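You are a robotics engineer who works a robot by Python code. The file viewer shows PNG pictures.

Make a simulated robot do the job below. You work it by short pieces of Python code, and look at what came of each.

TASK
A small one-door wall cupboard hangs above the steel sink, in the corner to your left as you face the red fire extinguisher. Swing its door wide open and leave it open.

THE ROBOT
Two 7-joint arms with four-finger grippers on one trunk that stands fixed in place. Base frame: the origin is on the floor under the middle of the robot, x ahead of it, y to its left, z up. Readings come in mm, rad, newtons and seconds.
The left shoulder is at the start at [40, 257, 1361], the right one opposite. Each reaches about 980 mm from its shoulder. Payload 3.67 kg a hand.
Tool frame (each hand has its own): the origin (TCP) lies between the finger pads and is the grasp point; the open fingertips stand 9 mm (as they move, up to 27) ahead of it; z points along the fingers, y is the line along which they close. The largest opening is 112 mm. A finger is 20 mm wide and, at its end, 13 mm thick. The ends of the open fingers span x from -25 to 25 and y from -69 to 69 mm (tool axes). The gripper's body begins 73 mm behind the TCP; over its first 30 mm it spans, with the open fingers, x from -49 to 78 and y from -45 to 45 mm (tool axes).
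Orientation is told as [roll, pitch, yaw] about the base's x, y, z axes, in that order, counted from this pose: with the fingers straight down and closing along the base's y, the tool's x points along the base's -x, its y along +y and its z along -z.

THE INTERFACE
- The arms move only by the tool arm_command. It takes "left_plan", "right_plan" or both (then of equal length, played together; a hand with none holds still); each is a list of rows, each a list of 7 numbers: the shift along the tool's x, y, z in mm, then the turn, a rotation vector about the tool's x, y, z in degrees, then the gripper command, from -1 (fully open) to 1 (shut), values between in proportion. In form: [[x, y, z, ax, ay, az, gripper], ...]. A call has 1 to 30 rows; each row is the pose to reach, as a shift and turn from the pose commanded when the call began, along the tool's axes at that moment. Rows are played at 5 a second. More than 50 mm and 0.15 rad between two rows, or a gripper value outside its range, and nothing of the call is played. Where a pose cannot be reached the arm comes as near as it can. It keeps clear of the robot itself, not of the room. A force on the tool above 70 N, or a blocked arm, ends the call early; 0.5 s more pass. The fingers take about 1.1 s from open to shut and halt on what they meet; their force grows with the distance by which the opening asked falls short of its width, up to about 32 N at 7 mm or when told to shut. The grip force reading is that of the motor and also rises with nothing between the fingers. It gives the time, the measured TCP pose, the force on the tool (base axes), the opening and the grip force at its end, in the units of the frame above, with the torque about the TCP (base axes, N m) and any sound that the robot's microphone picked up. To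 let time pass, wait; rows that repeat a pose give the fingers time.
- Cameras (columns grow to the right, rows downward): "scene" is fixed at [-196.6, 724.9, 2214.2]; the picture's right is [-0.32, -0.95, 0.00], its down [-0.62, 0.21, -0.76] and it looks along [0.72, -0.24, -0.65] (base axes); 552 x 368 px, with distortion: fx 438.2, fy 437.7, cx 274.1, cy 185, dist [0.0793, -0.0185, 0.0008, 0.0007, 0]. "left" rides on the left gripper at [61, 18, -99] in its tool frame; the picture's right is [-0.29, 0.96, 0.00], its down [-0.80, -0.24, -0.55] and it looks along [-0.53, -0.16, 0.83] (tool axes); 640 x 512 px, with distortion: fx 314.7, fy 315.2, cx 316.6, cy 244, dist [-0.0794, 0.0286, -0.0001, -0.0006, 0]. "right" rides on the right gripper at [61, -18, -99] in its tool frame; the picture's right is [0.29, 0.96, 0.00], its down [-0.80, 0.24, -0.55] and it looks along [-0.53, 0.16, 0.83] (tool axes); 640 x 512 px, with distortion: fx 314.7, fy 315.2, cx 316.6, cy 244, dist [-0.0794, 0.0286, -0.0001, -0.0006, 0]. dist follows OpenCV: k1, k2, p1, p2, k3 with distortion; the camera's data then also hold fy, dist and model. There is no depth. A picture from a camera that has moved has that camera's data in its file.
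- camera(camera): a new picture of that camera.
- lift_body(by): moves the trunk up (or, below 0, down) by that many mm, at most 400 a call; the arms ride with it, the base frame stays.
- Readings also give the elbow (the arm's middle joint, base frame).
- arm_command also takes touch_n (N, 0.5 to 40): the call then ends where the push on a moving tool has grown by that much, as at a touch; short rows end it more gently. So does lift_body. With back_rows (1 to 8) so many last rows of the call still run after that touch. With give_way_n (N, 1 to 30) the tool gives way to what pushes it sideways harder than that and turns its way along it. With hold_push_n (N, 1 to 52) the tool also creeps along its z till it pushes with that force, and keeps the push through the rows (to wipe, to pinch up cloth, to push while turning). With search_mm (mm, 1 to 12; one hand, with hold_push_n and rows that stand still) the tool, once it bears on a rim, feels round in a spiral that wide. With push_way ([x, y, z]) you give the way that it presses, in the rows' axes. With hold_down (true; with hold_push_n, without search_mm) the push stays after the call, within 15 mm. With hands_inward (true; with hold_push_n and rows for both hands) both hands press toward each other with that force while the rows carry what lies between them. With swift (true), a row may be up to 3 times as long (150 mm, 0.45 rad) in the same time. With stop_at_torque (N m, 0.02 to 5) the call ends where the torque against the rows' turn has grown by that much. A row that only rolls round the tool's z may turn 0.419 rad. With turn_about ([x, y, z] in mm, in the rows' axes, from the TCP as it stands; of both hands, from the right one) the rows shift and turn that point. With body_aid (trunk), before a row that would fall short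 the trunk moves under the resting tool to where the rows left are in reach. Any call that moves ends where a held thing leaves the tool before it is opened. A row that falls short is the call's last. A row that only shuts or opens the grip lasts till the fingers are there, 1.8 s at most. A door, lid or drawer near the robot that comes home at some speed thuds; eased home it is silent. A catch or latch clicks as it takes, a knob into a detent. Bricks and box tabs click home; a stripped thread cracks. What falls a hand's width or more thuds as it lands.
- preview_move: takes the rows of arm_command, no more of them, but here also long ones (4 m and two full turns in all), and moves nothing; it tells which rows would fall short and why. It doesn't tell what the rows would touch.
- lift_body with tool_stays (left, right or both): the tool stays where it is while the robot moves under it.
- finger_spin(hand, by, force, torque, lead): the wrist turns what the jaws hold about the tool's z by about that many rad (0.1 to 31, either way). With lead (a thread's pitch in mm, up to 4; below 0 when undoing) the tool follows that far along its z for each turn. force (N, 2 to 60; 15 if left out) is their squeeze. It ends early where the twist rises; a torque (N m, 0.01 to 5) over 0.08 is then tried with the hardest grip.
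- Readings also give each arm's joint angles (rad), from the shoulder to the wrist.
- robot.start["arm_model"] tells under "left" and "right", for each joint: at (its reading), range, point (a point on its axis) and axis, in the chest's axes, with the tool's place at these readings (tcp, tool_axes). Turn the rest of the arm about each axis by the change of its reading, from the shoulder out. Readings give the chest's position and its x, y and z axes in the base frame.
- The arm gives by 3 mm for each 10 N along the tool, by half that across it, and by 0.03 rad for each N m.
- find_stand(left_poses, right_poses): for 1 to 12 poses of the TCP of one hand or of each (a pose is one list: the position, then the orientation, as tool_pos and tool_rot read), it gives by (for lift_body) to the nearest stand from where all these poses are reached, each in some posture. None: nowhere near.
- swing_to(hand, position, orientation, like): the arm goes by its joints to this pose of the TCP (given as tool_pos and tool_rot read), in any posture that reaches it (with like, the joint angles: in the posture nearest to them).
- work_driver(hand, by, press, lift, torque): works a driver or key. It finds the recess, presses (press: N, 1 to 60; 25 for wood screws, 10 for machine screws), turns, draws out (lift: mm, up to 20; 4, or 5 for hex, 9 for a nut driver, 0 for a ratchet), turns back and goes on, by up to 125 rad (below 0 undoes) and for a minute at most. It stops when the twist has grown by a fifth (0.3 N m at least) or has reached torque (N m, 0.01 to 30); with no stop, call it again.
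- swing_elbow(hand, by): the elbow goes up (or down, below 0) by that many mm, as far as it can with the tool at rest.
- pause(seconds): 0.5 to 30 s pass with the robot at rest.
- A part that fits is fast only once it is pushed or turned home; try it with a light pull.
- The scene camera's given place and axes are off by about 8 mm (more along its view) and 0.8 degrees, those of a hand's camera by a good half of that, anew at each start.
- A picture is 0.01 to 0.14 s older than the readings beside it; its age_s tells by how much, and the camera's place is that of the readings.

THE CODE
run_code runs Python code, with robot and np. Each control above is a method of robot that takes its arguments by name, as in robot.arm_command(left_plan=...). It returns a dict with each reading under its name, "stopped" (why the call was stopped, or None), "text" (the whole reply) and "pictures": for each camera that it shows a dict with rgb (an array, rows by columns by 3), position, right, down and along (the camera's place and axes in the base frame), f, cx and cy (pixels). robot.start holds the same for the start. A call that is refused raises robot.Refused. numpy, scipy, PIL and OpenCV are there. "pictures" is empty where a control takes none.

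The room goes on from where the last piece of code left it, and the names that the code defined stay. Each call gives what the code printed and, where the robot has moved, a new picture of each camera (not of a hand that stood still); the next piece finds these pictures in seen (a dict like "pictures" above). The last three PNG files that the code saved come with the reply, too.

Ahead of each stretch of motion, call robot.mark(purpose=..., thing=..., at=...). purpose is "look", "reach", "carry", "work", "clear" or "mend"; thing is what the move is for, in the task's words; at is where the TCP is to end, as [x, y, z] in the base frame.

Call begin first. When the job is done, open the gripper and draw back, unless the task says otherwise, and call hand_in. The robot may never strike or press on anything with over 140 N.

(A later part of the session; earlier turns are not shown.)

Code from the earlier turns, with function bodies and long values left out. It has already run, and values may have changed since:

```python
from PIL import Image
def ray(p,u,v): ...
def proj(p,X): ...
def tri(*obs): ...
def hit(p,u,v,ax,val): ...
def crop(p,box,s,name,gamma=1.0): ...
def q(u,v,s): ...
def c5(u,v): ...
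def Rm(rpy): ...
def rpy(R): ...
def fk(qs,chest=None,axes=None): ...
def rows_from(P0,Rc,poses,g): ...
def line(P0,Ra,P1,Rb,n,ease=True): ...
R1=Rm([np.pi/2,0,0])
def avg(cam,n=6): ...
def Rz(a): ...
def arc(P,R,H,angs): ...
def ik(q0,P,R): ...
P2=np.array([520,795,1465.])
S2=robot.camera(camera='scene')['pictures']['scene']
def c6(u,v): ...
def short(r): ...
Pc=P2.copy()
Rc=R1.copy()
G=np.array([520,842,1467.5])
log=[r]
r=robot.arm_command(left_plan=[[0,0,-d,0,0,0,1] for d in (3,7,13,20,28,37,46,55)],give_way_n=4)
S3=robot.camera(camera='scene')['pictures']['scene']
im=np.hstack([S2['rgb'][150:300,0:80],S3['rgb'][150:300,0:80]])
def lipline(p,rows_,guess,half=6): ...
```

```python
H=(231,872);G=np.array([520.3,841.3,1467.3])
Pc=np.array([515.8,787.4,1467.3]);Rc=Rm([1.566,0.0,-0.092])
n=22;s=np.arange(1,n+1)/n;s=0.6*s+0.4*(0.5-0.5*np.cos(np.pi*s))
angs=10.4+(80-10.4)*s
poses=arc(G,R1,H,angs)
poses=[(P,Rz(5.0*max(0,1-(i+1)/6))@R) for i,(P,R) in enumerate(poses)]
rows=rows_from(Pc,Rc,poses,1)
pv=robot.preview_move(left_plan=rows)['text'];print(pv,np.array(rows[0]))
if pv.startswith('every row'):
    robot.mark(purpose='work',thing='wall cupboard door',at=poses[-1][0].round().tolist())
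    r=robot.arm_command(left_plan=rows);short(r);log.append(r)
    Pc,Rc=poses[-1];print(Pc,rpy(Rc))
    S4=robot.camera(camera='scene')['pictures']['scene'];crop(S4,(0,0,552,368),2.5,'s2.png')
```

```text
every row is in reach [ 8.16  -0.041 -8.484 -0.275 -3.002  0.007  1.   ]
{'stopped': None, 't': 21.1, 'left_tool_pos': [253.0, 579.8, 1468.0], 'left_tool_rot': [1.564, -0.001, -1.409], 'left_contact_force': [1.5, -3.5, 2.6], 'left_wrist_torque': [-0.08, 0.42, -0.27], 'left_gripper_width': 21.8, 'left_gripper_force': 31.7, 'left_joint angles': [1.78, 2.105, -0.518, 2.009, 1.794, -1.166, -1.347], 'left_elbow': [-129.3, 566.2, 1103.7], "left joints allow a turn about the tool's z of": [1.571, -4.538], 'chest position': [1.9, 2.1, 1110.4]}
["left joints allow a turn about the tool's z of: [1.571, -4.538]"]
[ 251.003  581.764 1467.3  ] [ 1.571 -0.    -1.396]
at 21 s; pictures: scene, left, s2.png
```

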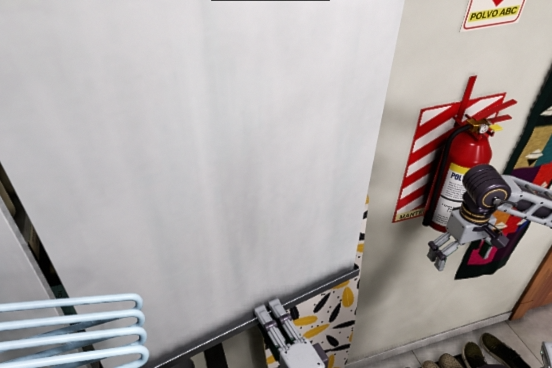

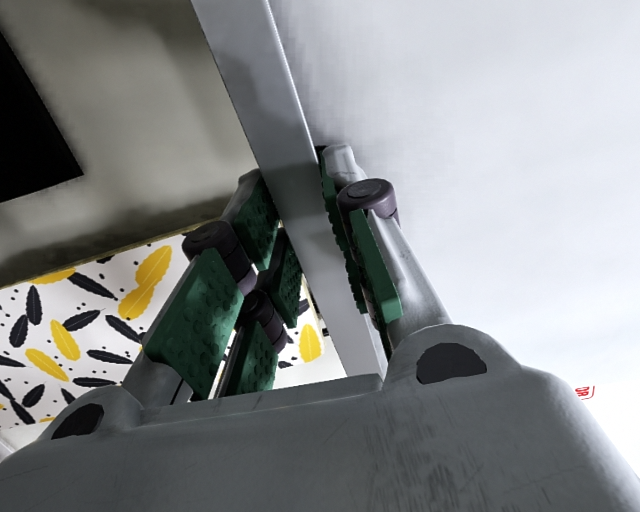

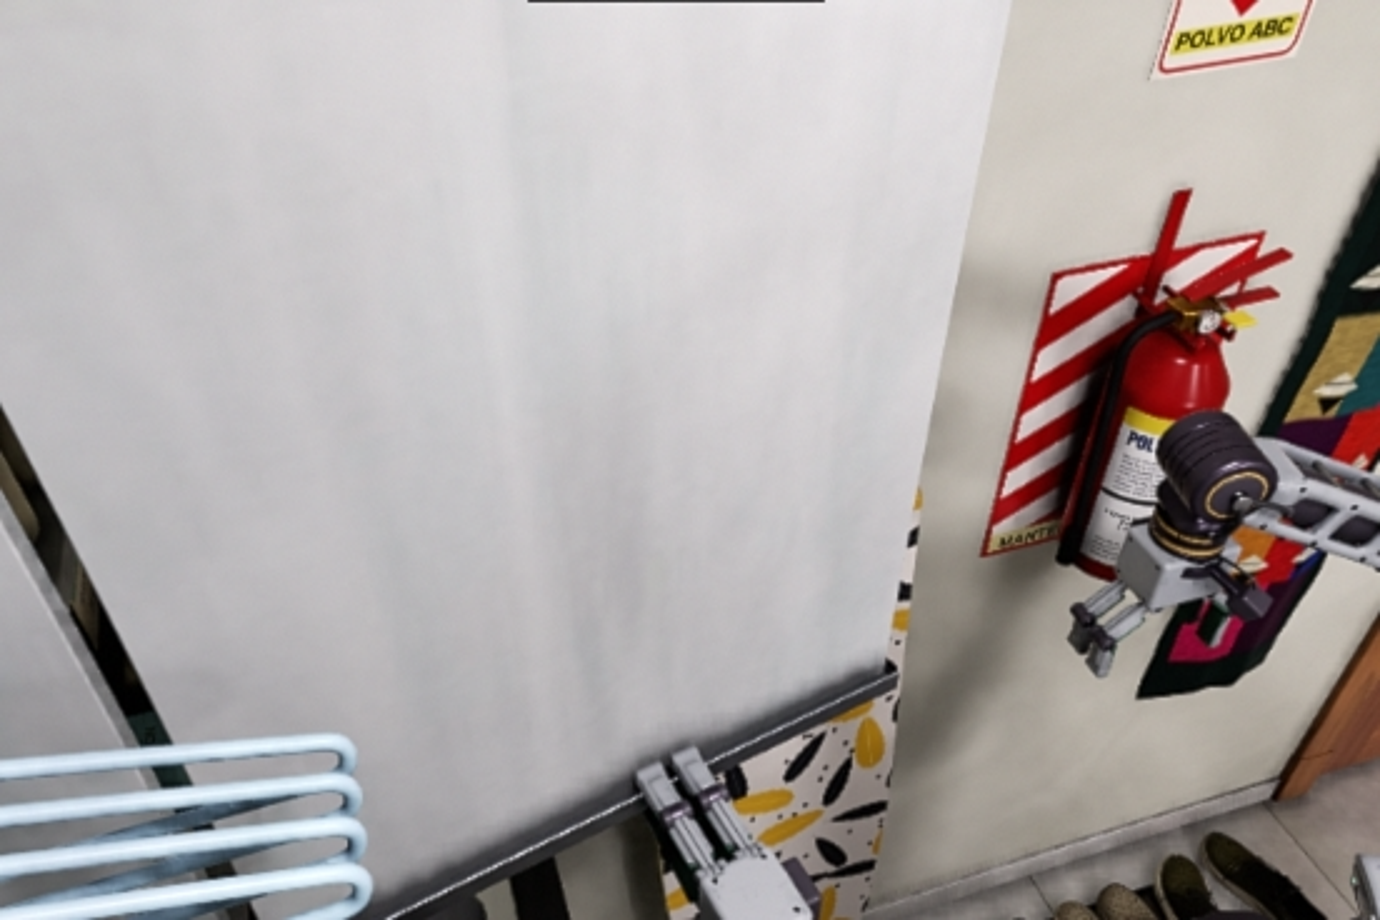

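```python
angs=np.linspace(82,100,10)
poses=arc(G,R1,H,angs)
rows=rows_from(Pc,Rc,poses,1)
pv=robot.preview_move(left_plan=rows)['text'];print(pv)
if pv.startswith('every row'):
    robot.mark(purpose='work',thing='wall cupboard door',at=poses[-1][0].round().tolist())
    r=robot.arm_command(left_plan=rows,touch_n=8);short(r);log.append(r)
    print(poses[-1][0],rpy(poses[-1][1]))
    S5=robot.camera(camera='scene')['pictures']['scene'];crop(S5,(0,0,552,368),2.5,'s2.png')
```

```text
every row is in reach
{'stopped': None, 't': 25.6, 'left_tool_pos': [151.3, 589.3, 1468.3], 'left_tool_rot': [1.561, 0.001, -1.759], 'left_contact_force': [-1.4, -6.5, 3.0], 'left_wrist_torque': [0.2, 0.47, -0.37], 'left_gripper_width': 21.8, 'left_gripper_force': 31.8, 'left_joint angles': [1.981, 2.059, -0.52, 1.759, 2.19, -1.457, -1.66], 'left_elbow': [-111.3, 571.8, 1078.3], "left joints allow a turn about the tool's z of": [1.396, -5.061], 'chest position': [2.2, 1.8, 1110.9]}
["left joints allow a turn about the tool's z of: [1.396, -5.061]"]
[ 150.53   592.426 1467.3  ] [ 1.571 -0.    -1.745]
at 26 s; pictures: scene, left, s2.png
```

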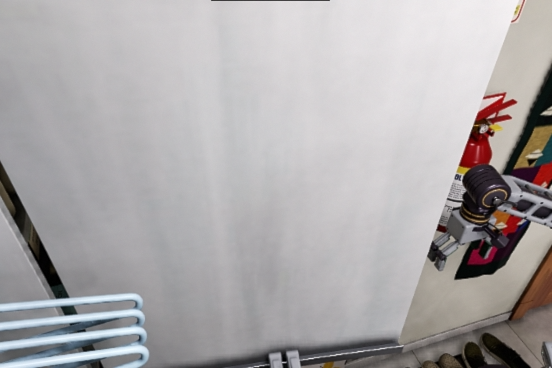

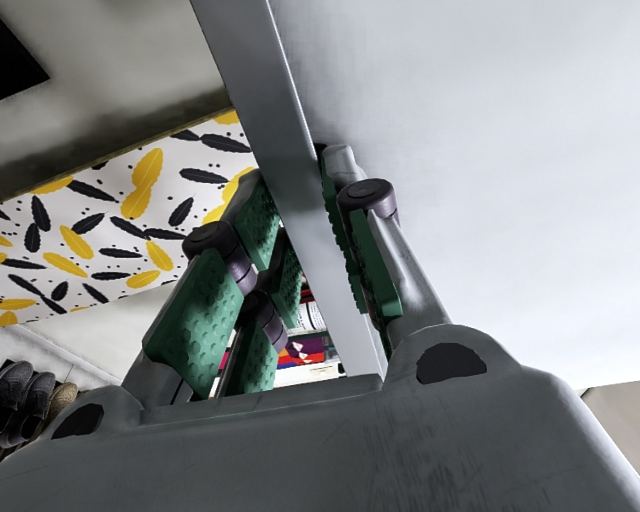

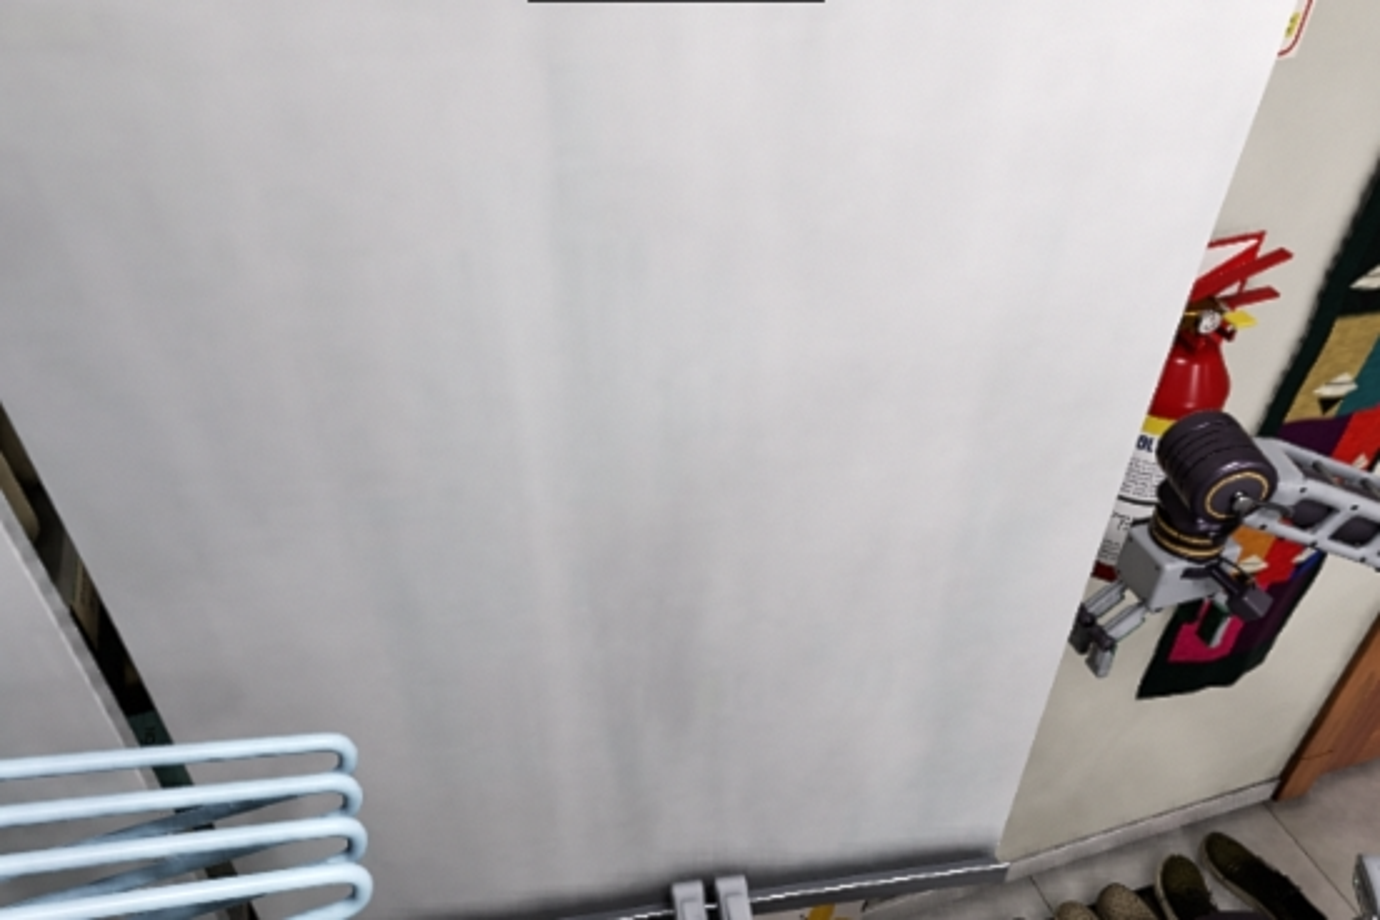

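```python
Pc,Rc=poses[-1]
z=Rc[:,2];Pe=np.array([35,572,1440.]);Pm=Pc-70*z
ps=[(Pc,Rc),(Pc,Rc)]
for s in (0.06,0.16,0.3,0.46,0.62,0.78,0.92,1.0):
    ps.append(((1-s)**2*Pc+2*s*(1-s)*Pm+s*s*Pe,Rc))
gs=[0.3,0.1,-0.1,-0.3,-0.5,-0.7,-0.9,-1,-1,-1]
rows=rows_from(Pc,Rc,ps[2:],gs[2:])
pv=robot.preview_move(left_plan=rows)['text'];print(pv)
if pv.startswith('every row'):
    robot.mark(purpose='clear',thing='wall cupboard door',at=Pe.tolist())
    r=robot.arm_command(left_plan=[[0,0,0,0,0,0,0.15]]);short(r)
    if r['left_gripper_width']>35:
        r=robot.arm_command(left_plan=rows);short(r)
    S6=robot.camera(camera='scene')['pictures']['scene']
```

```text
every row is in reach
{'stopped': None, 't': 26.9, 'left_tool_pos': [151.5, 589.2, 1468.7], 'left_tool_rot': [1.559, -0.004, -1.761], 'left_contact_force': [0.7, 0.2, 0.2], 'left_mean force': [0.2, 0.15, 0.1], 'left_wrist_torque': [-0.03, 0.03, -0.02], 'left_gripper_width': 47.0, 'left_gripper_force': 0.1, 'left_joint angles': [1.976, 2.056, -0.511, 1.761, 2.189, -1.459, -1.653], 'left_elbow': [-108.4, 574.8, 1075.2], "left joints allow a turn about the tool's z of": [1.396, -5.061], 'chest position': [1.6, 2.3, 1110.2]}
["left joints allow a turn about the tool's z of: [1.396, -5.061]"]
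{'stopped': None, 't': 29.0, 'left_tool_pos': [34.9, 572.0, 1443.0], 'left_tool_rot': [1.571, -0.005, -1.744], 'left_contact_force': [0.0, -0.1, -0.4], 'left_wrist_torque': [0.0, 0.03, -0.03], 'left_gripper_width': 111.7, 'left_gripper_force': 0.2, 'left_joint angles': [2.053, 2.173, -0.382, 1.747, 2.293, -1.648, -1.621], 'left_elbow': [-139.8, 551.0, 1048.2], "left joints allow a turn about the tool's z of": [1.571, -4.887], 'chest position': [1.1, 2.2, 1110.0]}
["left joints allow a turn about the tool's z of: [1.571, -4.887]"]
at 29 s; pictures: scene, left
```

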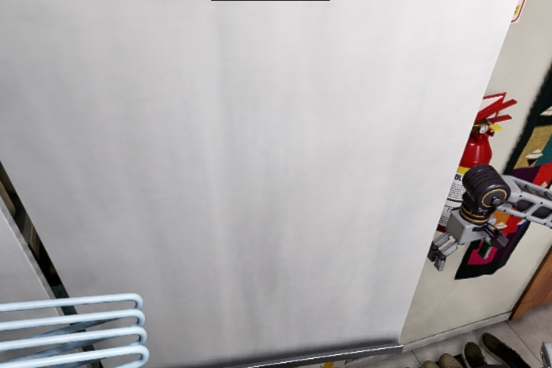

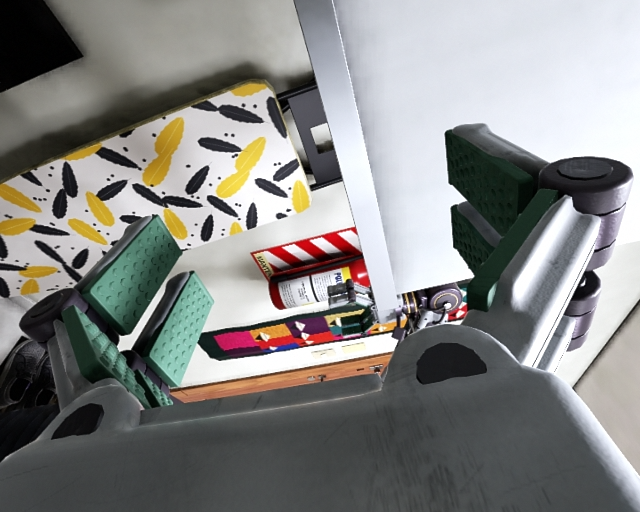

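```python
import time;time.sleep(2)
S7=robot.camera(camera='scene')['pictures']['scene']
for p in (S5,S6,S7):
    g=p['rgb'][150:156,440:480,1].astype(float).mean(0);print('edge col',440+np.argmin(np.diff(g)))
T=hit(S7,402,345,2,1475);print(T,np.degrees(np.arctan2(858.4-875,745.7-235)-np.arctan2(T[1]-875,T[0]-235)))
```

```text
edge col 462
edge col 462
edge col 462
[ 130.91   373.689 1475.   ] 99.86824391491322
at 29 s; pictures: none, as the robot has not moved
```

Request:
hand_in()

```text
Handed in.
```

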